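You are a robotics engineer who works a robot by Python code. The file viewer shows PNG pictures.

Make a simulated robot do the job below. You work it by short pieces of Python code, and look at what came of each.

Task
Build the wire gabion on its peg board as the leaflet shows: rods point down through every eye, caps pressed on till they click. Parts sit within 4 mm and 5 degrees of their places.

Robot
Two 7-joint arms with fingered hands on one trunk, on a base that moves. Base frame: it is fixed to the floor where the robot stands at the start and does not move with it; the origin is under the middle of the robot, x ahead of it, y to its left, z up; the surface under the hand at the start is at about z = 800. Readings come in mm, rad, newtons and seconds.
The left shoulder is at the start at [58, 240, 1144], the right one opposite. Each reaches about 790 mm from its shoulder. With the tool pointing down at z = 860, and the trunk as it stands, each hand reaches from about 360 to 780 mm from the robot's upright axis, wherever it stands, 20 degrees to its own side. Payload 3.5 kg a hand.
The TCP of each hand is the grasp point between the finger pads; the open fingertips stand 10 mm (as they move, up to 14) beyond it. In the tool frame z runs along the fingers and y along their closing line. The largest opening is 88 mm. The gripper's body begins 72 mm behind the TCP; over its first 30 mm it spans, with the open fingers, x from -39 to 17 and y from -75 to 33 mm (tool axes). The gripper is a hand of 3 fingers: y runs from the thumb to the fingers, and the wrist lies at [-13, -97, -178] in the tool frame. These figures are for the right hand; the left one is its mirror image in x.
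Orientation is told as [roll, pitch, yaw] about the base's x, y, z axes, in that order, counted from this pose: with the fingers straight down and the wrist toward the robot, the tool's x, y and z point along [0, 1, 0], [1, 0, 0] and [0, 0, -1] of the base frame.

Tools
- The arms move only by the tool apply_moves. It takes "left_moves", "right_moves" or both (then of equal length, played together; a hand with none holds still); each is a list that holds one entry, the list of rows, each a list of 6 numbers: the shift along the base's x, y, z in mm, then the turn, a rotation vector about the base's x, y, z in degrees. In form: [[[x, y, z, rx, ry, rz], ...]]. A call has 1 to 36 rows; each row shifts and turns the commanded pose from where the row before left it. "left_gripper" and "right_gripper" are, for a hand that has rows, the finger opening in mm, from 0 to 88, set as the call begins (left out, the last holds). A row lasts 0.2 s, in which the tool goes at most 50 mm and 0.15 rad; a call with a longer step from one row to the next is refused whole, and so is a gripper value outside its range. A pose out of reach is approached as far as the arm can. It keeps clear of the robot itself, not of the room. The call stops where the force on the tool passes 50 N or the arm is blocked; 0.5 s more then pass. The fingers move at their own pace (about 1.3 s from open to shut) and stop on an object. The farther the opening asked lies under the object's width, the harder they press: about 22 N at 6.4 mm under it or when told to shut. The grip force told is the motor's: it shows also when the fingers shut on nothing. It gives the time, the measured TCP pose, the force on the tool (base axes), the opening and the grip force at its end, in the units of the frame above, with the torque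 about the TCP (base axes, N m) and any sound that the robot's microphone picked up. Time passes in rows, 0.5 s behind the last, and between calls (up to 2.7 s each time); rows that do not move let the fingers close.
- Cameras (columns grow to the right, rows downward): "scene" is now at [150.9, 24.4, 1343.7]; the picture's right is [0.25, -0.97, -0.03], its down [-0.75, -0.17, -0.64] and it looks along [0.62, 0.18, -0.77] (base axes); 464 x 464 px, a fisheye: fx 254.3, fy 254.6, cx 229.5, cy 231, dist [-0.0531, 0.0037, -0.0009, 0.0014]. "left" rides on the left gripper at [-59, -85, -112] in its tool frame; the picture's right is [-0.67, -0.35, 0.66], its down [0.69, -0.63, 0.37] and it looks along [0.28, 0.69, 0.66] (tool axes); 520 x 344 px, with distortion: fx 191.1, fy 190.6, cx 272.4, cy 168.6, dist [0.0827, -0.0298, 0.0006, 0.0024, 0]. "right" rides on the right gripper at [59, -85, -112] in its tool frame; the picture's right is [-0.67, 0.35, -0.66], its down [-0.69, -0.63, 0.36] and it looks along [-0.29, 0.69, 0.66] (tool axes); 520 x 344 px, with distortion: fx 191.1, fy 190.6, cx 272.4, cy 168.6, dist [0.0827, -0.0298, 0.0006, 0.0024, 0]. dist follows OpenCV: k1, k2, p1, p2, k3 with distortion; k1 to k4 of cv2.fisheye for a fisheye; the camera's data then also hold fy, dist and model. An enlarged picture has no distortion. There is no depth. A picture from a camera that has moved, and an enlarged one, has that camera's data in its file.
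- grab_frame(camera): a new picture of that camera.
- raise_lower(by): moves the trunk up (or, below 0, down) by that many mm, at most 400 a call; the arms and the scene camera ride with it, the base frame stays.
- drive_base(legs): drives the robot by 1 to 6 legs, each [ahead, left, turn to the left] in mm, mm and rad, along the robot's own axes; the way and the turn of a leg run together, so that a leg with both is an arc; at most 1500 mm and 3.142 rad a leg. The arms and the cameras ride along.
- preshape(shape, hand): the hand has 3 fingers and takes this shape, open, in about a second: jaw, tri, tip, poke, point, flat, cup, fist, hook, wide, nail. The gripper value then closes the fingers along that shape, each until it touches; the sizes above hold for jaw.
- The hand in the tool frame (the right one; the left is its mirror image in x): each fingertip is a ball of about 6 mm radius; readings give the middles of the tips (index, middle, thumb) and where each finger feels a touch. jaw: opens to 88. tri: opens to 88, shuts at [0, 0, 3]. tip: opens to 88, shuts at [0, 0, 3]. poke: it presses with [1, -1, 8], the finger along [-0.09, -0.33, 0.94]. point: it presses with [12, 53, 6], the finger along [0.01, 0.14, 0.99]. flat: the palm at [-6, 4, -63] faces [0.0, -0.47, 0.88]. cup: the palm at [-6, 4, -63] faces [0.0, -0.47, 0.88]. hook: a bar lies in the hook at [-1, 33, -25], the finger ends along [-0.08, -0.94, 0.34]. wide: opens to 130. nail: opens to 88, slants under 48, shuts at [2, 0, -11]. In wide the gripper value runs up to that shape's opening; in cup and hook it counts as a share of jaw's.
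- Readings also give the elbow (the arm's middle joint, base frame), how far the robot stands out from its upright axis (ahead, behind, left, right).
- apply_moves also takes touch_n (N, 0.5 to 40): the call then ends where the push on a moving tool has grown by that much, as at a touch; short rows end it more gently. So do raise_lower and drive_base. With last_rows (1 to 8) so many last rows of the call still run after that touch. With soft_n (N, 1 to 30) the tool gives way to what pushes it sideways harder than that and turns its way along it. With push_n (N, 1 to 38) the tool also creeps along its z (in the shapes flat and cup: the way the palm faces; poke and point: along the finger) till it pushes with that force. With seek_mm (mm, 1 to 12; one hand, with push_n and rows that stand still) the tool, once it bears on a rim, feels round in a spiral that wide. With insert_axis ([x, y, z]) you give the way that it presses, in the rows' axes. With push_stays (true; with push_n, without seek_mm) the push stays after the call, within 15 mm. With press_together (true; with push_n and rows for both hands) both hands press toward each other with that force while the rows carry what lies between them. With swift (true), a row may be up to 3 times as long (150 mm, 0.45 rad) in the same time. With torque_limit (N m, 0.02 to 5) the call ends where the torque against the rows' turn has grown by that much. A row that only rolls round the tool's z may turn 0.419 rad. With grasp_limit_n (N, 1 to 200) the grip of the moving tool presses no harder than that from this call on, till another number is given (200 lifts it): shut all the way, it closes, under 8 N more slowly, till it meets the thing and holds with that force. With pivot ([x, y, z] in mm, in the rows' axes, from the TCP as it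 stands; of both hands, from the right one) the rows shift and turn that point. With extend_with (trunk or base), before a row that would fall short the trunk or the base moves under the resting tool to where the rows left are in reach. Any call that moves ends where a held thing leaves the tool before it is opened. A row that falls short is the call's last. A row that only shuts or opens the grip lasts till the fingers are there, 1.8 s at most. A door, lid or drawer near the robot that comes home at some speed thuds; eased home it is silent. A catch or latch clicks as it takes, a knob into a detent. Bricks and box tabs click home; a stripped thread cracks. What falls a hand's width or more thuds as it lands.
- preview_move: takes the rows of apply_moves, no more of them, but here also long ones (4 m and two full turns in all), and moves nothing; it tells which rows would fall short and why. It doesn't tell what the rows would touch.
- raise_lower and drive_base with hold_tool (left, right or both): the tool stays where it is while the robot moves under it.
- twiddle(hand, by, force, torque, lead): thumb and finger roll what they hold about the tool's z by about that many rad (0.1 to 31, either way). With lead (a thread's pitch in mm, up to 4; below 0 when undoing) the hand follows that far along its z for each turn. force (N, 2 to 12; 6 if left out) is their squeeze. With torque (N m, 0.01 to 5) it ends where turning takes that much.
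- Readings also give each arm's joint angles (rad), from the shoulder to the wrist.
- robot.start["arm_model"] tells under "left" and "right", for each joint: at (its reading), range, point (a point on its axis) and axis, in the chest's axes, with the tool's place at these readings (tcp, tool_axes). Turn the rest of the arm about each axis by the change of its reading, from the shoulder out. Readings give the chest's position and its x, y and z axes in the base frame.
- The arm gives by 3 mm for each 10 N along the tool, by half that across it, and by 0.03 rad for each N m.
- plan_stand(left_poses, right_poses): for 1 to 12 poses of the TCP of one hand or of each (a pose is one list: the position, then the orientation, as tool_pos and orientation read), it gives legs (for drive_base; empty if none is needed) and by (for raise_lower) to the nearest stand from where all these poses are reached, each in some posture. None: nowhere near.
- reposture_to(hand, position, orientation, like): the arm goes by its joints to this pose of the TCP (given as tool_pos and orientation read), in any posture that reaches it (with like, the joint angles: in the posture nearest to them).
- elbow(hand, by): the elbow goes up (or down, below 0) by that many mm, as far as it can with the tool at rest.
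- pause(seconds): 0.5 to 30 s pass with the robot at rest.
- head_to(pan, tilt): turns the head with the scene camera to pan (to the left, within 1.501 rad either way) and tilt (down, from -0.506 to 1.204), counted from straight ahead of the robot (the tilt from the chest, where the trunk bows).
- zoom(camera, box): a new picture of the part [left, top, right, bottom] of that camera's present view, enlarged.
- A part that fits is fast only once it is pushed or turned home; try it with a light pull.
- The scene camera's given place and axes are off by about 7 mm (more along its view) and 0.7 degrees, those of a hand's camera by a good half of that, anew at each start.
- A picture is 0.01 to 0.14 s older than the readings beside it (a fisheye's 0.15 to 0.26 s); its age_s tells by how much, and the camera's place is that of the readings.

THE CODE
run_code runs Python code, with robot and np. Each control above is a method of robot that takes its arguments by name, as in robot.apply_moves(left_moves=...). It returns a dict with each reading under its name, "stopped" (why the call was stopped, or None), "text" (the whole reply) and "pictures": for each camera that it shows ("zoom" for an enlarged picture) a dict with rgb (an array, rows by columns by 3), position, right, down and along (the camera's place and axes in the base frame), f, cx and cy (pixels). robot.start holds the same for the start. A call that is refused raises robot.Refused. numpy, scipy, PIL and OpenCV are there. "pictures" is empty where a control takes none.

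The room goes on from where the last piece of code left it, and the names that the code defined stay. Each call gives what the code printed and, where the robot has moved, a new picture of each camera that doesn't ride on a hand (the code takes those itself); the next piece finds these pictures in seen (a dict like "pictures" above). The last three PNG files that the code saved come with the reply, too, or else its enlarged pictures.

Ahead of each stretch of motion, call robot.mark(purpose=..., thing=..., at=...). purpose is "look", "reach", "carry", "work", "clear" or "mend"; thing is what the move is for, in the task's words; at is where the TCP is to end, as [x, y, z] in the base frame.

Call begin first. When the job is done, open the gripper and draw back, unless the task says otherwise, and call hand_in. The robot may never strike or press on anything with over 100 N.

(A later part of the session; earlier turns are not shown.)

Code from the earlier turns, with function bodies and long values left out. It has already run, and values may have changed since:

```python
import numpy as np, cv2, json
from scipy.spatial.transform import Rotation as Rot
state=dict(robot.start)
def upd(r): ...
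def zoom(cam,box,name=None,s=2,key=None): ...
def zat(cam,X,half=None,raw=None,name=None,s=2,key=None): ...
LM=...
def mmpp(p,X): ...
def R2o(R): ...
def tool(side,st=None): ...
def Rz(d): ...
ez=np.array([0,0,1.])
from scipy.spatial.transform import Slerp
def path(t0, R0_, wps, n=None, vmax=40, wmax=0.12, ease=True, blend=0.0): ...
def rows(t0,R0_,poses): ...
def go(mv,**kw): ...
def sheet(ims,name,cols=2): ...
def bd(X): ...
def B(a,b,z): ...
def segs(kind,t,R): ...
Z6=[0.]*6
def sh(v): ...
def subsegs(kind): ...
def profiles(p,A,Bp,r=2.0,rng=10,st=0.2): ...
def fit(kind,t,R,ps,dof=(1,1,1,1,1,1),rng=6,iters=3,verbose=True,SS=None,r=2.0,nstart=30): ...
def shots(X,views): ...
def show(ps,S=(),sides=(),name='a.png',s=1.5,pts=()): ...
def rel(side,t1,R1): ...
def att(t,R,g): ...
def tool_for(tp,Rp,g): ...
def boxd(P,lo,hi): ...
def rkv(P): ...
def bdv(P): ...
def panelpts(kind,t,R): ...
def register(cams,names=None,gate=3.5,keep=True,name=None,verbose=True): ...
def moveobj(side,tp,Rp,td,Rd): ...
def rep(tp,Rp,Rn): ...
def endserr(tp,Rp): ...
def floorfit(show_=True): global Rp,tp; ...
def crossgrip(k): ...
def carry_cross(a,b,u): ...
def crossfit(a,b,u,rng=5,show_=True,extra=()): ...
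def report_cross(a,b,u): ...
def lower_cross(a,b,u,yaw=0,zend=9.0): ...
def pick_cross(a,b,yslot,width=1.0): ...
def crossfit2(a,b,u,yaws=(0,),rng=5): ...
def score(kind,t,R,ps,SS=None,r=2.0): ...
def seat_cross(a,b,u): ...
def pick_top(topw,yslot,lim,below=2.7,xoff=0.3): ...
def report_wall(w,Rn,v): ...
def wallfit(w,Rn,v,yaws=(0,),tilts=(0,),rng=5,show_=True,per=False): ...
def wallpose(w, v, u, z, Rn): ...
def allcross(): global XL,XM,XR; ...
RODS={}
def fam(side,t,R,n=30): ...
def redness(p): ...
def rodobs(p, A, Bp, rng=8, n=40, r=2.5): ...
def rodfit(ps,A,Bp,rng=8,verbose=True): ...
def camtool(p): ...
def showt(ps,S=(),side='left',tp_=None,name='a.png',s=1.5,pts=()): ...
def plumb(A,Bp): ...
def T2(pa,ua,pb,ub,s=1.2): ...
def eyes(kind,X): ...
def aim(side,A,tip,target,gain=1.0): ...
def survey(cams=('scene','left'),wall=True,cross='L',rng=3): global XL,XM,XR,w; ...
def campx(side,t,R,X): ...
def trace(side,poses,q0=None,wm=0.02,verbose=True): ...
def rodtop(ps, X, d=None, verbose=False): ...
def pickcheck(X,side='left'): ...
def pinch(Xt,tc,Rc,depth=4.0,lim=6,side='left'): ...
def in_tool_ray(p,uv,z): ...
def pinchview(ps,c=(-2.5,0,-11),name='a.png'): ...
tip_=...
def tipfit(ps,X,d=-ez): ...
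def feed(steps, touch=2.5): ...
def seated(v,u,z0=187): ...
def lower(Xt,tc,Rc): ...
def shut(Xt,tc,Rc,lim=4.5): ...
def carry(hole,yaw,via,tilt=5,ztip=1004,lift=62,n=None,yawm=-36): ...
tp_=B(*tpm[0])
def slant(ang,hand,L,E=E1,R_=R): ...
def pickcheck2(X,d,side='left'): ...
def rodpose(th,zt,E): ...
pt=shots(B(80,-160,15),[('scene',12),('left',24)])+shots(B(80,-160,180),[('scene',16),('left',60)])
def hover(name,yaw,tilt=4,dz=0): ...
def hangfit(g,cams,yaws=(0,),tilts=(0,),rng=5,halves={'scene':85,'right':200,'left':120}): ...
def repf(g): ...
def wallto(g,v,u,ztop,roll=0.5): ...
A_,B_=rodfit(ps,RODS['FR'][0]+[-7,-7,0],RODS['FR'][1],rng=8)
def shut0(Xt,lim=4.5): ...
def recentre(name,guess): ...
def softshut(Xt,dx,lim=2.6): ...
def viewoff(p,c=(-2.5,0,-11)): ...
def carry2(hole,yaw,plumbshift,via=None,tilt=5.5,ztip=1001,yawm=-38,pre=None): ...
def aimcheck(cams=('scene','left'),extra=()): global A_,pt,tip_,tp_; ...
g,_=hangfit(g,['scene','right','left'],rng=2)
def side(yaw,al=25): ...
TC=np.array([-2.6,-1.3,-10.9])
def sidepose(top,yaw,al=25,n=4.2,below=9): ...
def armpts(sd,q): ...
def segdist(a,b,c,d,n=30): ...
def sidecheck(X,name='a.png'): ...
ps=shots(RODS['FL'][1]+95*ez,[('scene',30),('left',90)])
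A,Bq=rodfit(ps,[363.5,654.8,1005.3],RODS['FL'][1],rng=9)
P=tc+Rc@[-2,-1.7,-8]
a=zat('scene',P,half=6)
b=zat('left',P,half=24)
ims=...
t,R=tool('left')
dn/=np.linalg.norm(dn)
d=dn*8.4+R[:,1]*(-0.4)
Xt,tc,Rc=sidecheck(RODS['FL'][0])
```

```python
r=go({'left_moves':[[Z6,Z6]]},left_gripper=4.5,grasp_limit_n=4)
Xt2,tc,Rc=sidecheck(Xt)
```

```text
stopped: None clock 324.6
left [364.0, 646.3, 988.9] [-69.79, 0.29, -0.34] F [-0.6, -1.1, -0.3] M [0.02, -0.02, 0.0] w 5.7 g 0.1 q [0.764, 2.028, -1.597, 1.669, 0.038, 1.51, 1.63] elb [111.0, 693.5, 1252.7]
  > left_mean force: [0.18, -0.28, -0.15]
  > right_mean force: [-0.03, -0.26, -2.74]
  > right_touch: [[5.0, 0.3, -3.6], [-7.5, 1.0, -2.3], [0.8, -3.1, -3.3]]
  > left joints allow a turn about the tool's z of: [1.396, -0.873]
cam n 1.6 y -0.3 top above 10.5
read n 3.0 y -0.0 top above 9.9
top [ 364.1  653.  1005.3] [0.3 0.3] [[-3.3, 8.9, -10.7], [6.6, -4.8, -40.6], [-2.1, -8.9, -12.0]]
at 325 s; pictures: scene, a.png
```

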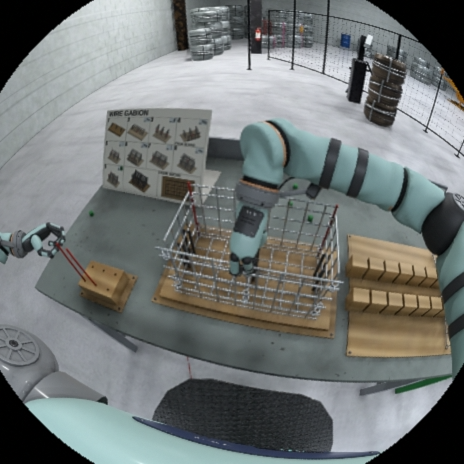

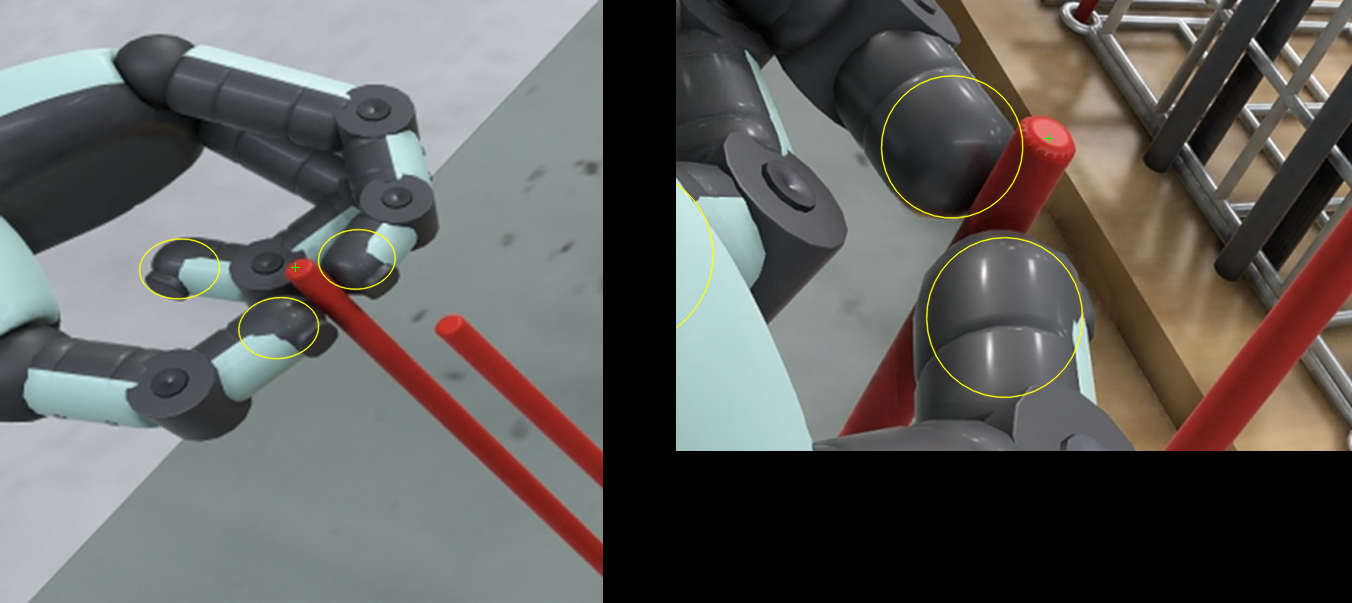

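```python
r=go({'left_moves':[[Z6,Z6,Z6]]},left_gripper=0.8,grasp_limit_n=4)
Xt2,tc,Rc=sidecheck(Xt2)
```

```text
stopped: None clock 326.1
left [364.0, 646.6, 988.9] [-69.79, 0.29, -0.34] F [0.3, 0.2, 0.0] M [0.02, 0.01, -0.04] w 1.0 g 3.9 q [0.764, 2.028, -1.597, 1.669, 0.038, 1.511, 1.63] elb [111.0, 693.5, 1252.7]
  > left_mean force: [-0.16, 0.38, -0.11]
  > left_touch: [[-2.6, 1.2, -9.2], -, [-3.4, -3.1, -8.8]]
  > right_mean force: [0.19, -0.03, -2.55]
  > right_touch: [[5.2, -0.2, -3.6], [-7.8, 1.9, -3.4], [1.2, -2.8, -3.5]]
  > left joints allow a turn about the tool's z of: [1.396, -0.873]
top None None [[-3.4, 6.1, -9.7], [7.0, -3.2, -46.0], [-1.7, -7.5, -12.2]]
at 326 s; pictures: scene, a.png
```

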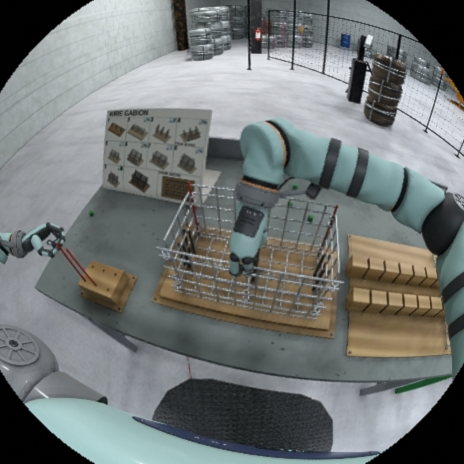

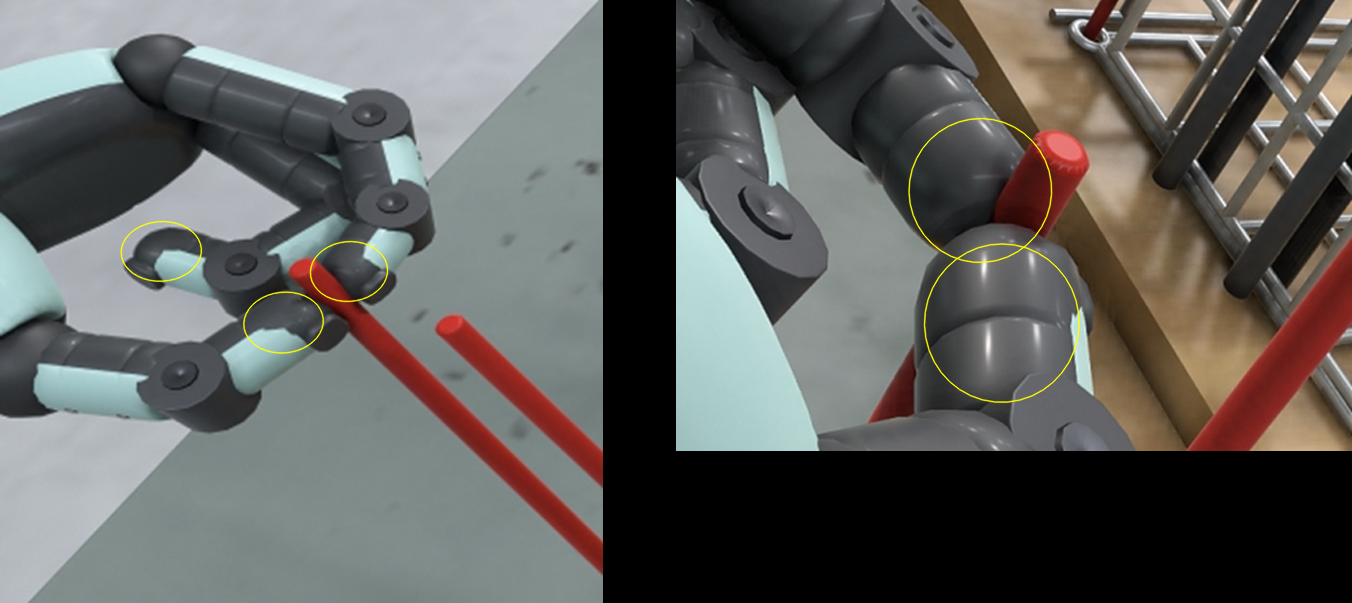

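```python
PB=[240,170,312,218]
def pv():
    p=zoom('left',PB); m=redness(p)>0.3; m[int(m.shape[0]*0.62):]=False
    n,lab,st,ce=cv2.connectedComponentsWithStats(m.astype(np.uint8)); 
    if n<2: return p,None
    i=1+np.argmax(st[1:,4]); yy,xx=np.nonzero(lab==i); k=mmpp(p,camtool(p)[0]+camtool(p)[1]@TC)
    a=np.array([0.5,-0.866]); b=np.array([0.866,0.5]); P=np.c_[xx,yy]
    return p,(round(float(np.percentile(P@a,99.7)*k),2),round(float(np.percentile(P@b,99)*k),2))
p0,v0=pv(); print(v0)
t,R=tool('left')
robot.mark(purpose='carry',thing='front-left rod',at=[float(x) for x in sidepose([453.7,425.5,1011],-115,20)[0]])
pl_=np.array([-3.2,5.0,0])
r=go({'left_moves':[[sh(pl_*0.6),sh(pl_*0.4+3*ez),sh(8*ez),sh(11*ez),sh(8*ez),Z6,Z6]]})
p1,v1=pv(); print(v1,state['left_fingertips'])
ps=shots(t+[0,0,0],[('scene',14)])
sheet([np.asarray(p0['rgb']),np.asarray(p1['rgb']),np.asarray(ps[0]['rgb'])],'a.png',cols=3)
```

```text
(1.36, 30.88)
stopped: None clock 327.5
left [361.0, 650.5, 1018.8] [-69.79, 0.29, -0.34] F [0.4, 0.4, -0.3] M [0.01, 0.04, 0.02] w 0.6 g 3.9 q [0.77, 2.096, -1.559, 1.682, 0.007, 1.546, 1.684] elb [100.7, 686.5, 1272.4]
  > left_mean force: [0.27, 0.58, -0.41]
  > left_touch: [[-2.9, 1.8, -9.0], -, [-2.2, -1.6, -8.4]]
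  > right_mean force: [0.42, -0.16, -3.06]
  > right_touch: [[5.4, -0.2, -3.6], [-8.2, 1.5, -3.1], [1.6, -3.3, -4.1]]
  > left joints allow a turn about the tool's z of: [1.396, -1.047]
(1.1, 31.02) [[-3.4, 6.1, -9.7], [6.9, -2.1, -46.2], [-2.1, -7.0, -11.0]]
at 328 s; pictures: scene, a.png
```

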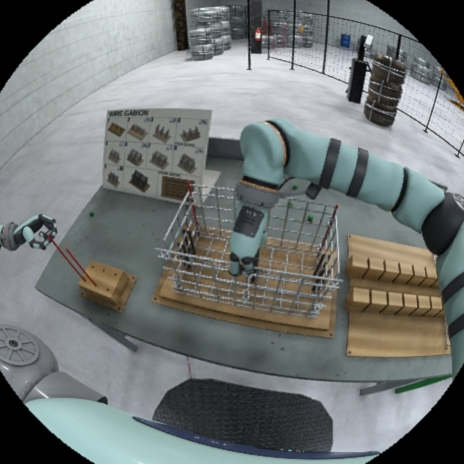

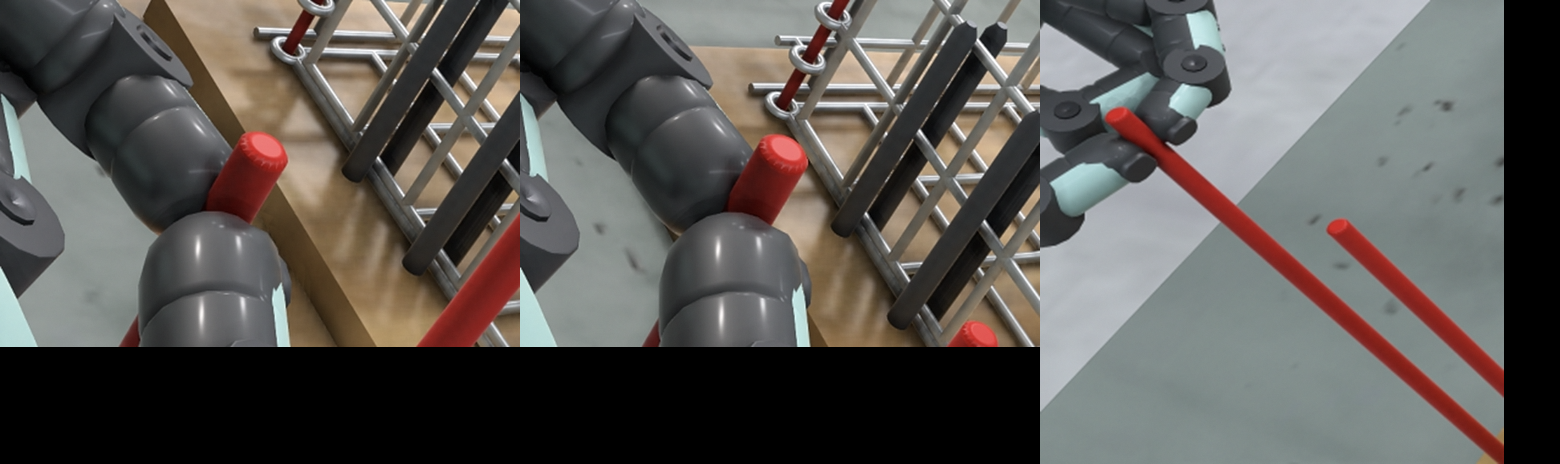

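```python
r=upd(robot.pause(seconds=3)); p2,v2=pv(); print(v2,state['left_fingertips'],state.get('left_touch'))
register(['scene','left','right'],verbose=True)
g2,ps=hangfit(g,['scene','left','right'],halves={'scene':95,'right':200,'left':110}); repf(g); repf(g2)
show(ps,segs('wall',*g2),s=1.3)
```

```text
(1.13, 31.02) [[-3.4, 6.1, -9.7], [6.9, -2.1, -46.2], [-2.1, -7.0, -11.0]] [[-1.8, 1.8, -9.5], None, [-1.4, -1.7, -9.1]]
scene fix [-0.3  0.1 -0.1] [ 0.2 -0.2  0.2] {'sFL': 0.0, 'sFR': 0.2, 'rFL': 0.1, 'rBL': 0.2, 'bFL': 0.2, 'bFR': 0.2, 'bBR': 0.1}
left fix [-1.5  0.5  0.6] [-0.2  0.2 -0.1] {'sFL': 0.2, 'rFL': 0.1, 'bFR': 0.1}
right fix [-0.1 -0.2 -0.2] [ 0.1 -0.  -0.1] {'bBR': 0.0}
score 0.157
bottom [-0.4  0.1  4.3] top [  0.5   0.1 172.3] rot [-0.03, 0.3, 0.43]
   eyes [[0.9, 0.2], [1.5, 0.2], [-0.3, 0.2], [0.4, 0.2], [-1.5, 0.1], [-0.8, 0.2]] [-160. -160.    0.    0.  160.  160.]
bottom [-2.5 -0.7  3.1] top [ -0.9  -0.8 171.1] rot [-0.01, 0.55, 0.89]
   eyes [[0.2, -0.6], [1.4, -0.6], [-2.3, -0.6], [-1.1, -0.7], [-4.8, -0.6], [-3.6, -0.7]] [-160. -160.   -0.   -0.  160.  160.]
at 331 s; pictures: scene, a.png
```

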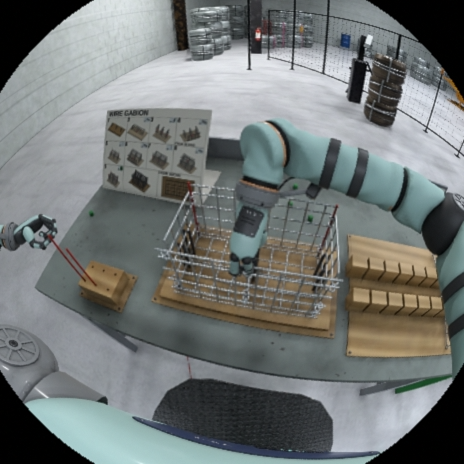

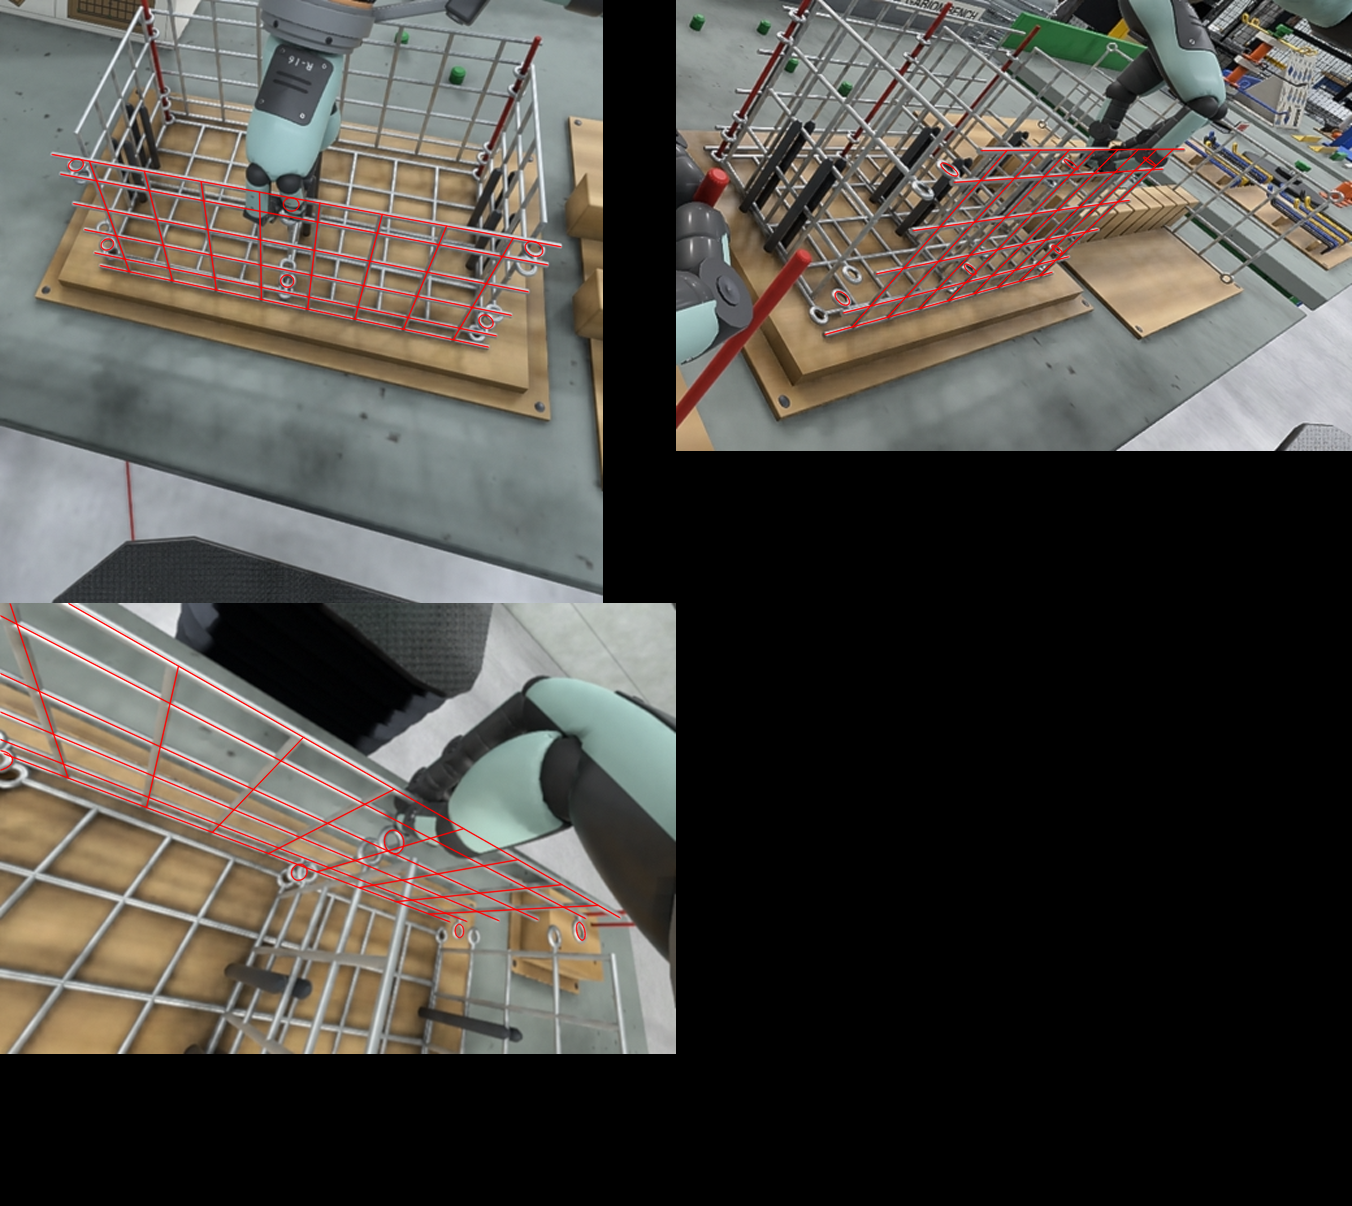

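```python
g=g2; tw,Rw=wallto(g,0.3,-0.2,171.0,roll=0.7); t,R=tool('right'); print(tw-t,np.degrees(Rot.from_matrix(Rw@R.T).as_rotvec()))
robot.mark(purpose='mend',thing='front wall',at=[float(x) for x in tw-2*ez])
rw=rows(t,R,[(t+(tw-t)*0.5,Slerp([0,1],Rot.from_matrix([R,Rw]))(0.5).as_matrix()),(tw,Rw),(tw,Rw),(tw-2.0*ez,Rw),(tw-2.0*ez,Rw),(tw-2.0*ez,Rw)])
r=go({'right_moves':[rw]})
register(['scene','left','right'],verbose=False)
g2,ps=hangfit(g,['scene','left','right'],halves={'scene':95,'right':200,'left':110}); repf(g2); print(pv()[1])
show(ps,segs('wall',*g2),s=1.3)
```

```text
[ 1.1  0.7 -0.1] [-0.  -0.  -0.9]
stopped: None clock 331.8
right [456.3, 263.4, 982.9] [0.0, -0.06, 170.51] F [-0.8, 0.0, -0.2] M [-0.03, -0.02, -0.02] w 0.0 g 6.1 q [1.658, 0.396, -1.248, 1.424, -1.557, 1.89, 1.009] elb [489.3, -22.0, 1158.0]
  > left_mean force: [-0.17, 0.0, -0.27]
  > left_touch: [[-2.8, 1.6, -8.5], -, [-2.3, -1.5, -8.8]]
  > right_mean force: [-0.08, 0.43, -1.39]
  > right_touch: [[5.7, -1.3, -3.7], [-8.0, 0.7, -1.8], [1.2, -2.8, -3.7]]
  > right joints allow a turn about the tool's z of: [1.745, -4.712]
score 0.177
bottom [-1.2 -0.1  2.1] top [  0.2  -0.2 170.1] rot [-0.0, 0.48, -0.02]
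   eyes [[-1.0, -0.1], [-0.0, -0.2], [-1.0, -0.1], [0.0, -0.2], [-0.9, -0.1], [0.1, -0.2]] [-160. -160.   -0.   -0.  160.  160.]
(1.1, 31.03)
at 332 s; pictures: scene, a.png
```

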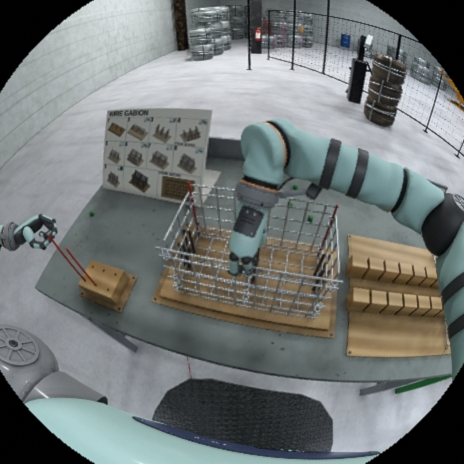

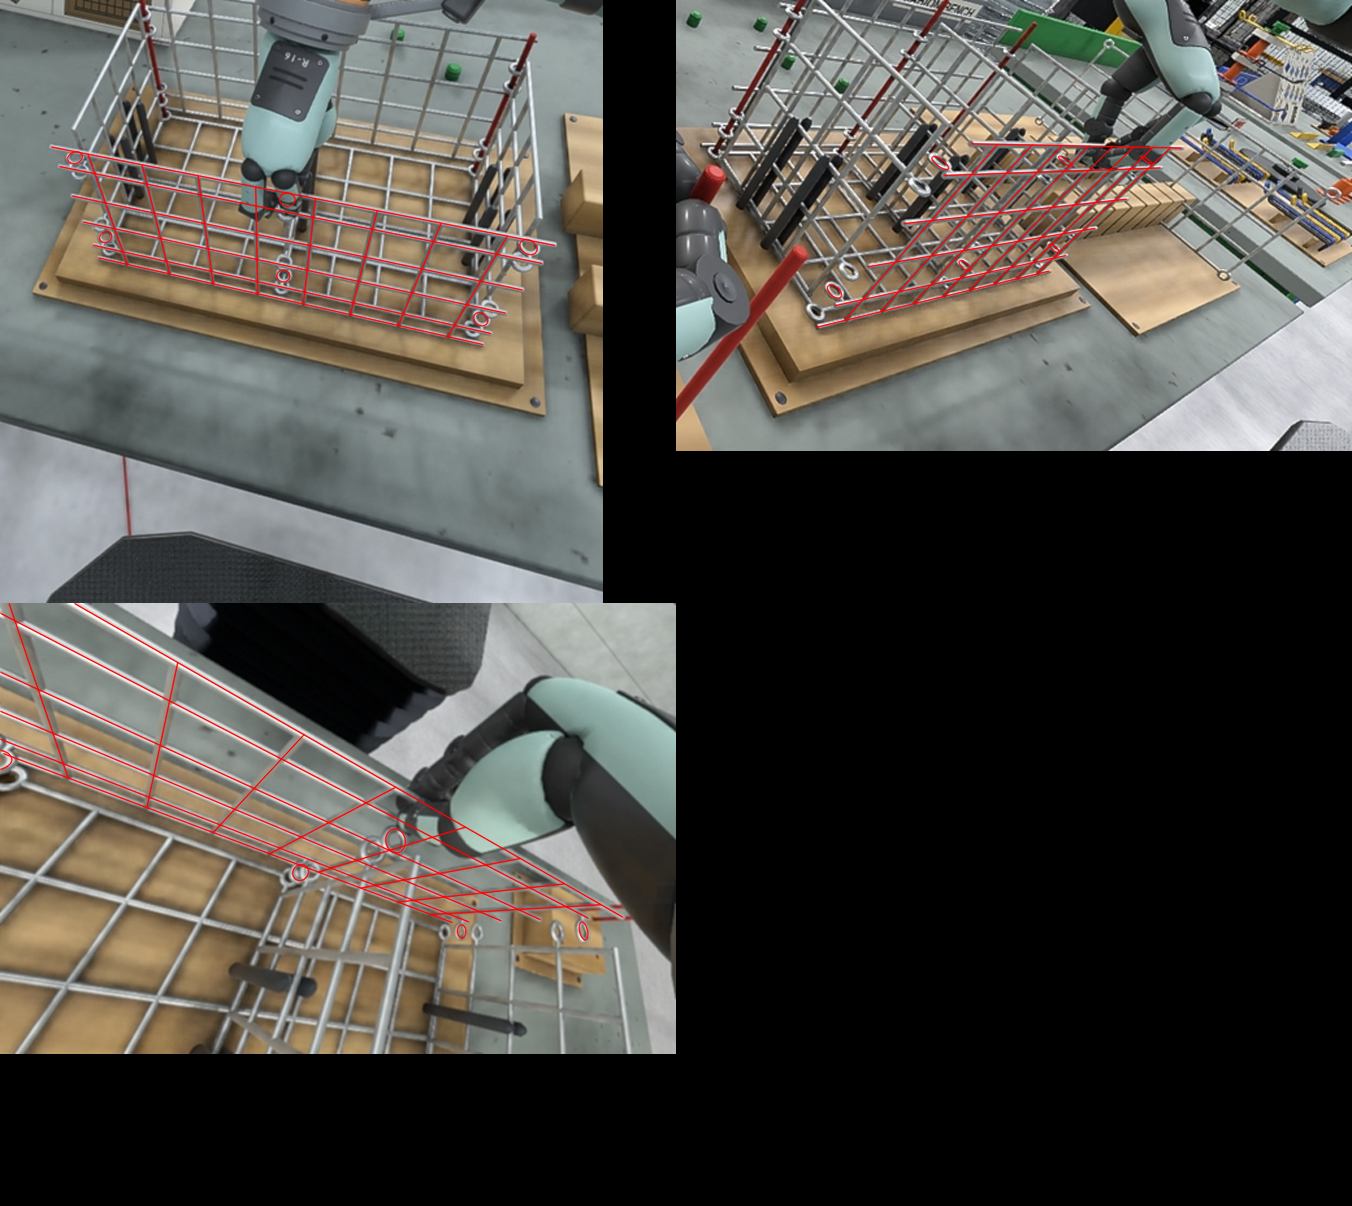

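```python
g=g2
t,R=tool('left'); A0=t+R@TC+9.5*ez+np.array([0,-3.2,0])
ps=shots(A0-90*ez,[('scene',34),('left',90)]); A,Bq=rodfit(ps,A0,np.array([360.6,658.2,850]),rng=6); print(A,Bq)
tc,Rc=camtool(ps[1]); tm=0.5*(t+tc); GS=R.T@(A-tm); print(GS)
def carry3(hole,yaw,via,ztip=1001,al=20,pre=(10,24)):
    t,R=tool('left'); Rf=side(yaw,al); y0=np.degrees(np.arctan2(R[1,2],R[0,2]))
    tg=np.array([hole[0],hole[1],ztip+199])-Rf@GS
    poses=[(t+p_*ez,R) for p_ in pre]; t1=poses[-1][0]
    wl=[(t1+22*ez,R)]+[(np.array([v[0],v[1],v[2]+199])-side(y0+(yaw-y0)*v[3],al)@GS,side(y0+(yaw-y0)*v[3],al)) for v in via]+[(tg,Rf)]
    rest=path(t1,R,wl,vmax=30,blend=0.7,ease=False); a=rest[-2][0]; b=rest[-1][0]
    poses+=rest[:-1]+[(a+(b-a)*0.6,Rf),(a+(b-a)*0.9,Rf),(b,Rf),(b,Rf)]
    P=np.array([p[0]+p[1]@GS-199*ez for p in poses]); print(P.round(0).tolist())
    return {'left_moves':[rows(t,R,poses)]}
mv=carry3(LM['hFL'],-116,[(410,645,925,0.2),(455,540,1003,0.75)]); print(robot.preview_move(**mv)['text'])
```

```text
n [39, 18] rms 0.09 width 4.1 lean [ 0.3 -0.4]
[ 361.6  657.4 1034.5] [360.7 658.7 850. ]
[-12.4   0.4 -12.4]
[[361.0, 658.0, 846.0], [361.0, 658.0, 860.0], [368.0, 656.0, 885.0], [387.0, 651.0, 904.0], [406.0, 643.0, 923.0], [418.0, 626.0, 939.0], [428.0, 604.0, 955.0], [437.0, 583.0, 971.0], [446.0, 561.0, 988.0], [453.0, 538.0, 1000.0], [455.0, 511.0, 1002.0], [454.0, 482.0, 1002.0], [454.0, 454.0, 1001.0], [454.0, 437.0, 1001.0], [454.0, 428.0, 1001.0], [454.0, 425.0, 1001.0], [454.0, 425.0, 1001.0]]
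every row is in reach
left fingertips at the last pose, as now bent (base frame): [[459.0, 423.0, 1191.0], [468.0, 460.0, 1194.0], [448.0, 430.0, 1190.0]]
at 332 s; pictures: scene, 4041_zoom.png, 4043_zoom.png
```

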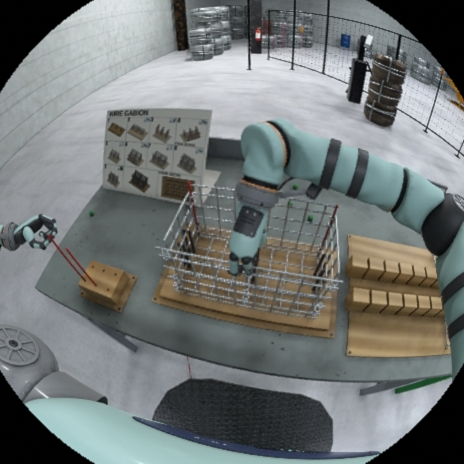

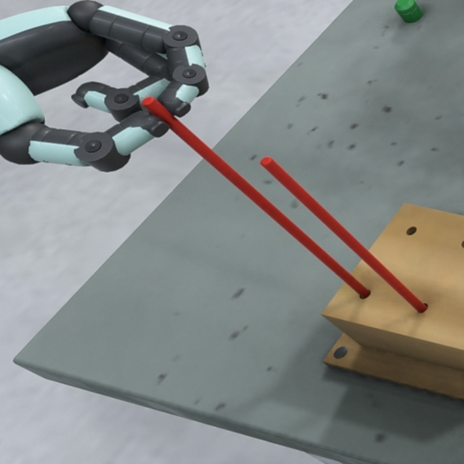

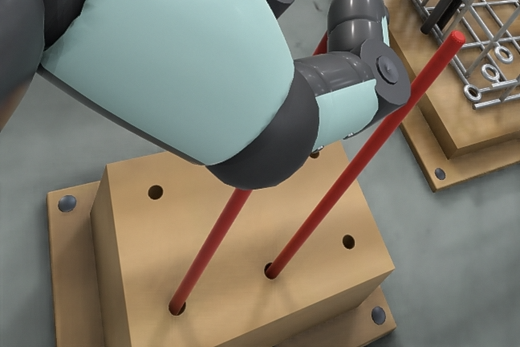

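```python
robot.mark(purpose='carry',thing='front-left rod',at=[float(x) for x in sidepose([453.7,425.5,1011],-116,20)[0]])
r=go(mv); print(pv()[1],state['left_fingertips'])
def aim2(cams=('scene','left'),extra=(),L=199):
    global A_,tip_,tp_,pt
    register(list(cams)+list(extra),verbose=False)
    t,R=tool('left'); A=t+R@GS; ps=shots(A-110*ez,[('scene',75),('left',90)]+[(c,110) for c in extra])
    A_,Bq=rodfit(ps,A,A-188*ez,rng=14); d=(Bq-A_)/np.linalg.norm(Bq-A_); tip_=A_+d*L
    pt=shots(tip_-8*ez,[('scene',18),('left',24)]+[(c,40) for c in extra]); tp_,e=tipfit(pt,tip_+ez,d)
    print('top',bd(A_),'by reading',bd(A),'line tip',bd(tip_),'tip',None if tp_ is None else bd(tp_),e,[p is not None for p in pt])
    show(pt+ps[:1],[],s=1.2,pts=[tp_] if tp_ is not None else [tip_])
aim2(extra=('right',))
```

```text
stopped: None clock 335.3
left [449.5, 419.1, 1184.6] [-70.13, -0.29, -25.84] F [0.0, -0.1, -0.9] M [0.0, 0.01, -0.01] w 0.7 g 4.0 q [1.011, 1.854, -0.784, 2.004, -0.311, 1.117, 2.754] elb [159.1, 700.7, 1239.7]
  > left_touch: [[-1.7, 1.9, -8.2], -, [-1.8, -2.4, -8.5]]
  > right_touch: [[4.7, -0.6, -3.0], [-7.8, 1.0, -2.4], [1.3, -3.2, -4.0]]
  > left joints allow a turn about the tool's z of: [2.443, -0.175]
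(1.39, 31.96) [[-3.4, 6.1, -9.7], [6.9, -2.1, -46.2], [-1.9, -7.3, -11.7]]
n [37, 19] rms 0.07 width 4.3 lean [-3.2 -3.6]
top [-82.2 159.3 380.9] by reading [-80.7 160.3 380.9] line tip [-70.  170.7 182.6] tip [-69.8 171.7 184.3] [0.8 0.8] [True, True, True]
at 335 s; pictures: scene, a.png
```

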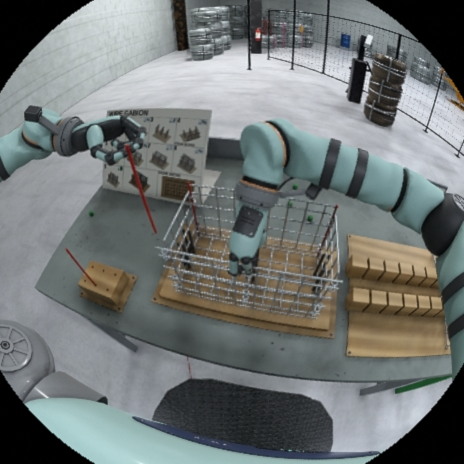

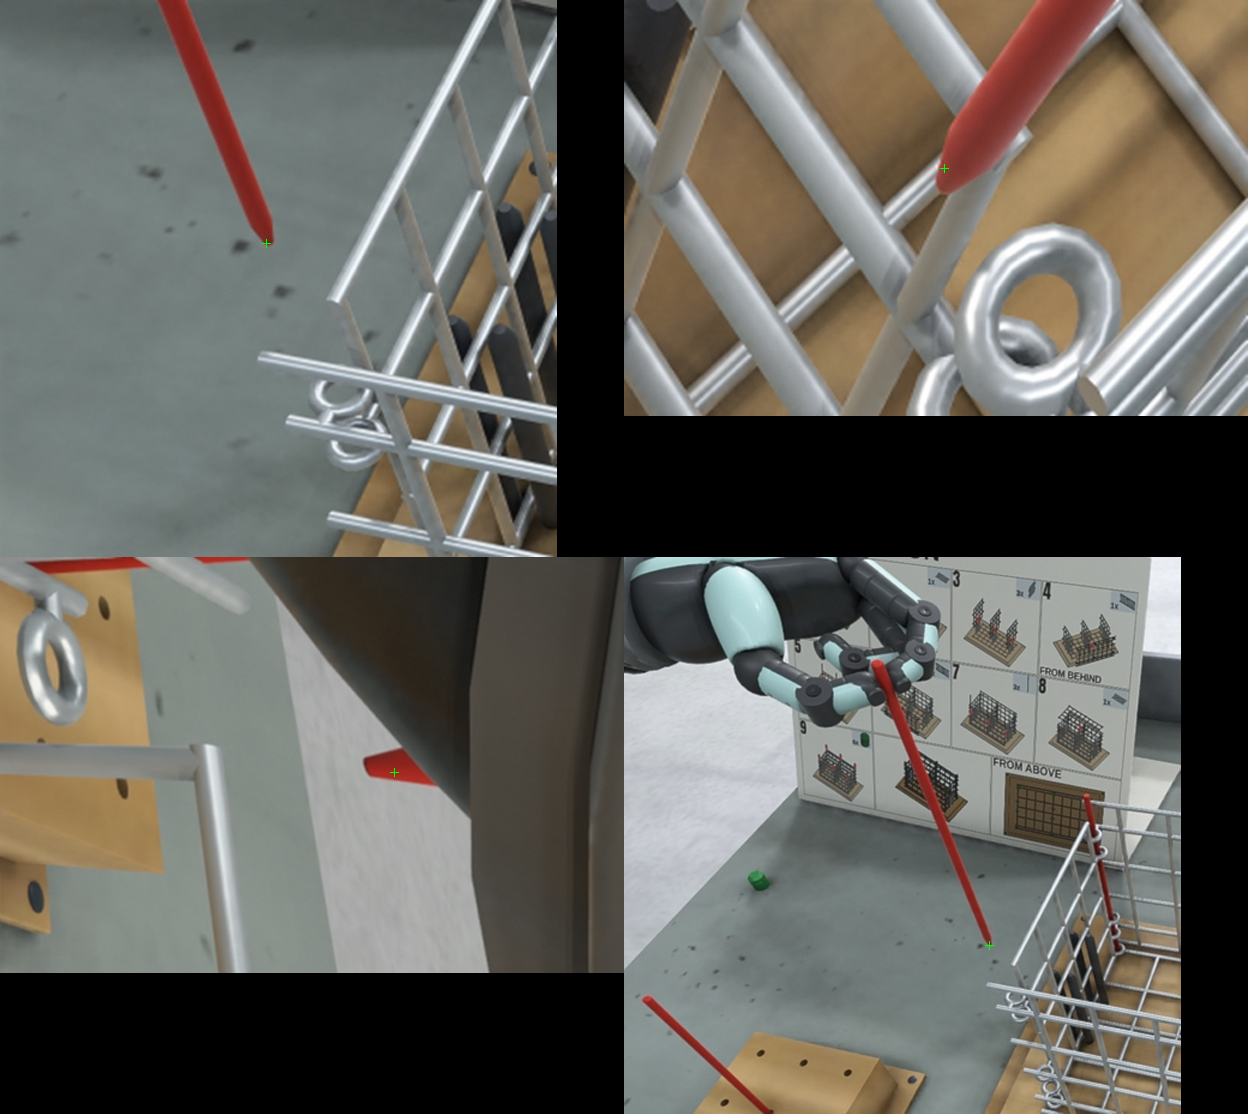

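```python
def rodto(A,tip,v,u,z,dyaw=0,frac=1.0):
    # tool pose that puts the rod plumb with its point at (v,u,z)
    t,R=tool('left'); Q=Rz(dyaw)@Rot.from_rotvec(frac*Rot.from_matrix(plumb(A,tip)).as_rotvec()).as_matrix(); return B(v,u,z)+Q@(t-tip),Q@R
t,R=tool('left')
t1,R1=rodto(A_,tip_,-80,160,180,dyaw=-7); t2=t1-23*ez
print(np.degrees(R2o(R1)))
Q=trace('left',[(t1,R1),(t1-90*ez,R1),(t1-188*ez,R1)],verbose=False)
rod=(RODS['FM'][0],RODS['FM'][1])
for q in Q:
    J,tt,Rr=armpts('left',q); print('   ',q.round(2).tolist(),'el',J[3].round(0),'wr',J[5].round(0),'forearm-rod',round(segdist(J[3],J[5],*rod)),'hand-rod',round(segdist(J[5],tt+Rr@[0,-20,-80],*rod)))
sl=Slerp([0,1],Rot.from_matrix([R,R1]))
poses=[(t+(t1-t)*s,sl(s).as_matrix()) for s in(0.2,0.55,0.85,1.0)]+[(t1-k*ez,R1) for k in(6,14,20,23,23,23)]
r=go({'left_moves':[rows(t,R,poses)]}); print(pv()[1])
aim2(extra=('right',))
```

```text
[-74.7   1.1 -32.9]
    [1.07, 1.73, -0.85, 1.89, -0.39, 1.3, 2.72] el [ 189.  701. 1219.] wr [ 464.  618. 1220.] forearm-rod 217 hand-rod 236
    [0.93, 1.67, -0.95, 1.91, -0.39, 1.22, 2.52] el [ 197.  704. 1192.] wr [ 464.  618. 1130.] forearm-rod 147 hand-rod 160
    [0.81, 1.52, -1.04, 1.83, -0.43, 1.18, 2.34] el [ 214.  703. 1145.] wr [ 464.  618. 1032.] forearm-rod 72 hand-rod 105
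stopped: None clock 337.4
left [451.4, 418.7, 1160.9] [-74.77, 0.97, -32.89] F [-0.8, 0.8, -0.5] M [-0.01, 0.0, 0.03] w 0.7 g 3.7 q [1.077, 1.742, -0.925, 1.929, -0.354, 1.262, 2.656] elb [185.6, 700.7, 1221.3]
  > left_mean force: [-0.28, 0.22, -0.31]
  > left_touch: [[-2.0, 1.8, -8.2], -, [-1.7, -2.3, -8.1]]
  > right_mean force: [0.59, -0.4, -1.93]
  > right_touch: [[5.3, -0.7, -4.8], -, [0.3, -2.7, -4.0]]
  > left joints allow a turn about the tool's z of: [2.269, -0.175]
(1.45, 32.62)
n [40, 20, 4] rms 0.09 width 4.2 lean [-2.5 -2.7]
top [-80.3 158.7 356.6] by reading [-77.  159.9 356.6] line tip [-71.  167.1 158. ] tip [-72.2 167.7 161.4] [4.  1.7 3.3] [True, True, True]
at 337 s; pictures: scene, a.png
```

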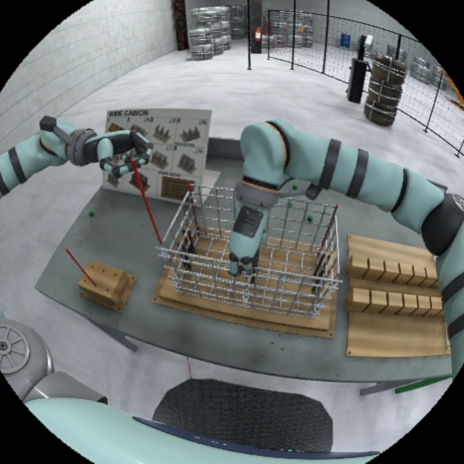

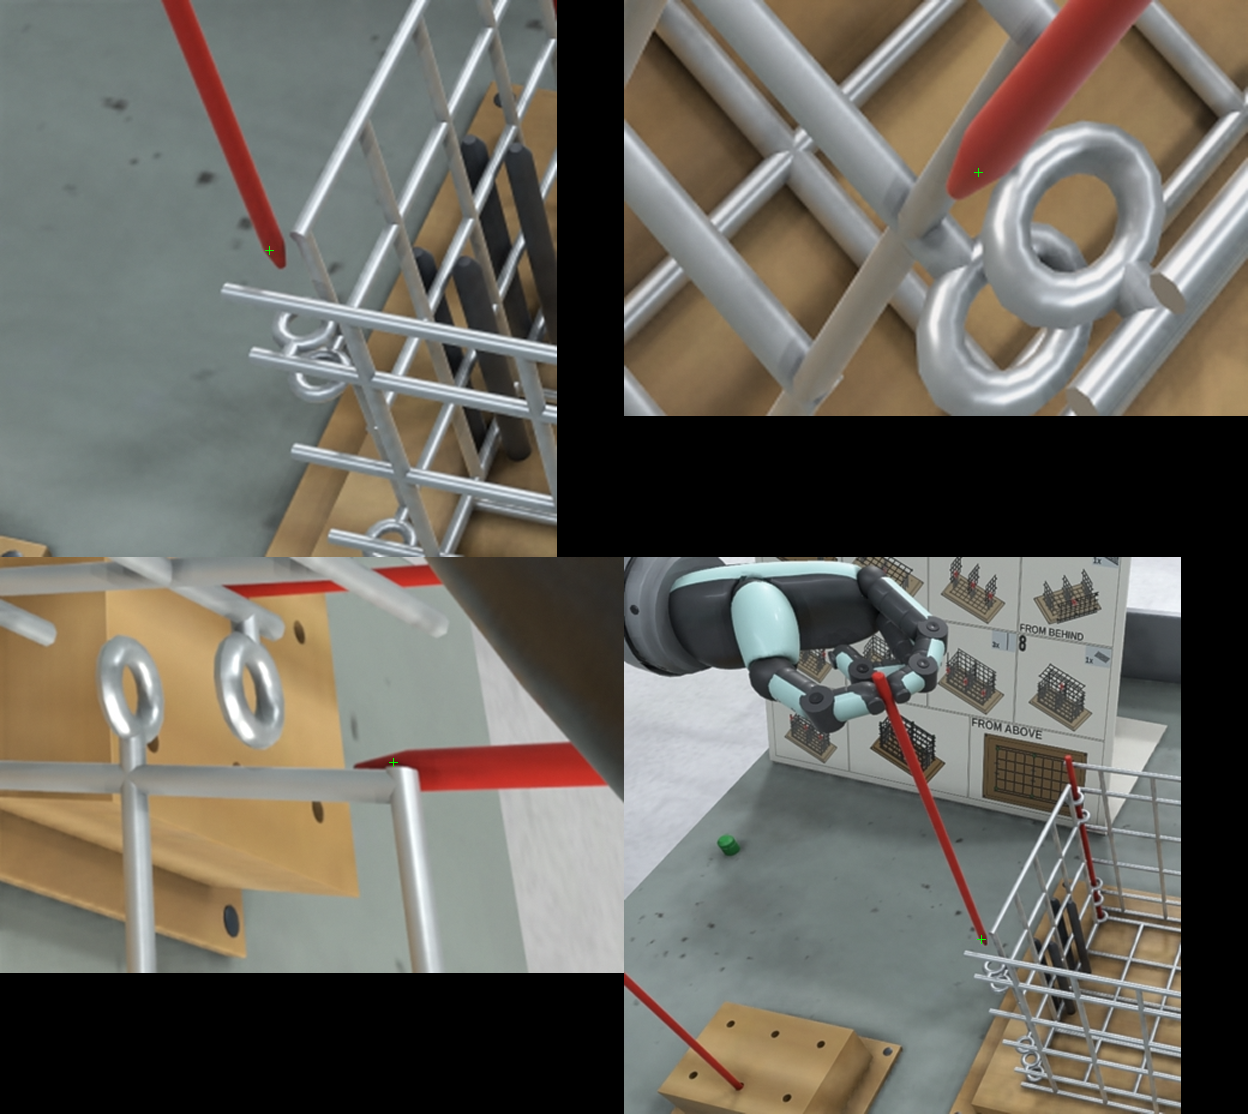

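```python
d=B(-80,160,153)-tip_; print(d)
r=go({'left_moves':[[sh(d*[0.25,0.25,0.1]),sh(d*[0.45,0.45,0.4]),sh(d*[0.3,0.3,0.5]),Z6,Z6]]}); print(pv()[1])
aim2(extra=('right',))
```

```text
[-8.4 -7.9 -5. ]
stopped: None clock 338.7
left [442.4, 413.3, 1156.0] [-74.77, 0.97, -32.89] F [-0.1, 0.7, -0.3] M [0.0, 0.01, 0.01] w 0.7 g 3.9 q [1.059, 1.761, -0.925, 1.979, -0.326, 1.22, 2.648] elb [181.9, 703.5, 1223.7]
  > left_mean force: [-0.08, 0.08, -0.08]
  > left_touch: [[-2.5, 1.8, -8.4], -, [-1.3, -2.1, -7.7]]
  > right_mean force: [0.27, -0.32, -1.42]
  > right_touch: [[5.0, 0.6, -3.8], -, [0.8, -3.3, -3.5]]
  > left joints allow a turn about the tool's z of: [2.269, -0.175]
(1.47, 32.73)
n [37, 22, 4] rms 0.08 width 4.2 lean [-2.5 -3.1]
top [-88.5 152.6 351.7] by reading [-86.5 155.4 351.7] line tip [-79.  162.6 153.1] tip [-78.4 162.6 153. ] [2.  0.6 1.7] [True, True, True]
at 339 s; pictures: scene, a.png
```

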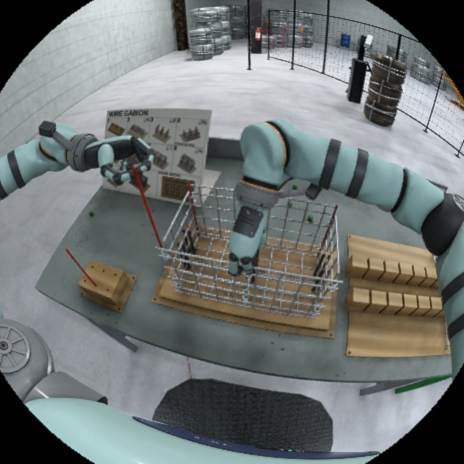

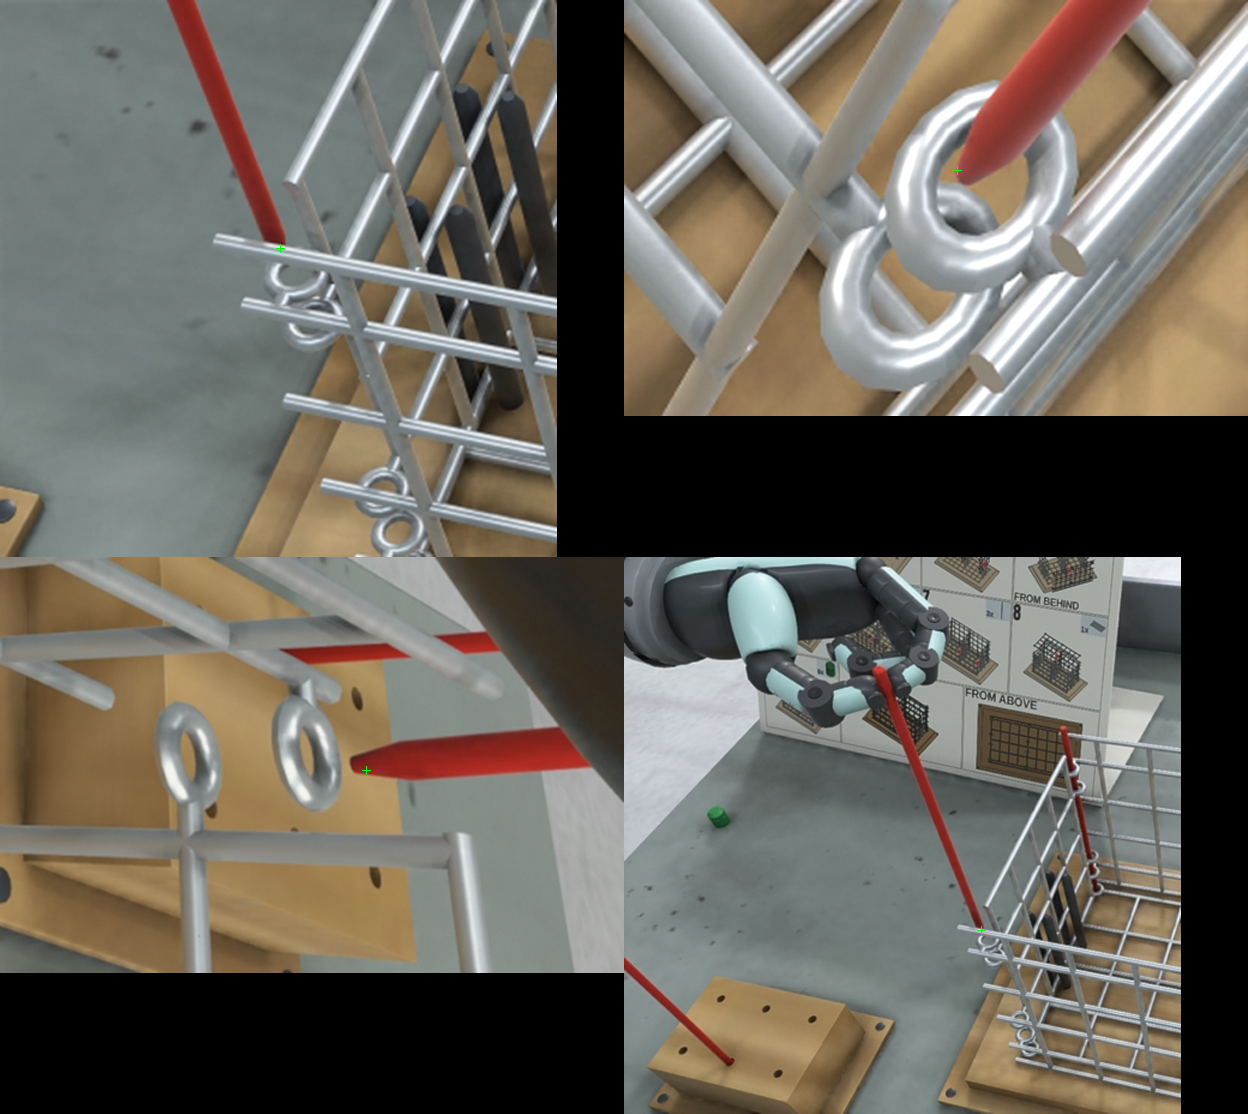

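```python
robot.mark(purpose='work',thing='front-left rod',at=[float(x) for x in tool('left')[0]+[9,12,-160]])
r=feed([(1,1,-1.0,-2.2),(2,2,0,0),(10,3.4,0,0),(8,2.7,10,10.5),(14,4.7,0,0),(30,5,0,0)],touch=2.0); print(pv()[1])
aim2(extra=('right',))
```

```text
stopped: None clock 342.5
left [449.9, 419.1, 1090.4] [-74.94, 1.03, -32.83] F [0.4, 0.4, 0.2] M [0.0, -0.02, 0.0] w 0.7 g 3.5 q [0.955, 1.681, -0.981, 1.929, -0.363, 1.21, 2.505] elb [194.5, 702.7, 1196.7]
  > left_touch: [[-1.3, 1.3, -8.0], -, [-1.1, -2.2, -7.5]]
  > right_touch: [[4.5, -0.9, -4.7], -, [0.4, -2.9, -2.7]]
  > left joints allow a turn about the tool's z of: [2.094, -0.349]
[[-3.4, 6.1, -9.7], [6.9, -2.1, -46.2], [-1.9, -7.3, -11.7]]
(1.28, 32.02)
n [28, 15, 16] rms 0.07 width 4.1 lean [-0.2  0.1]
top [-79.6 160.8 286. ] by reading [-78.5 160.5 286. ] line tip [-78.8 160.3  87. ] tip [-78.6 160.2  87.4] [0.7 0.2 0.6] [True, True, True]
at 343 s; pictures: scene, a.png
```

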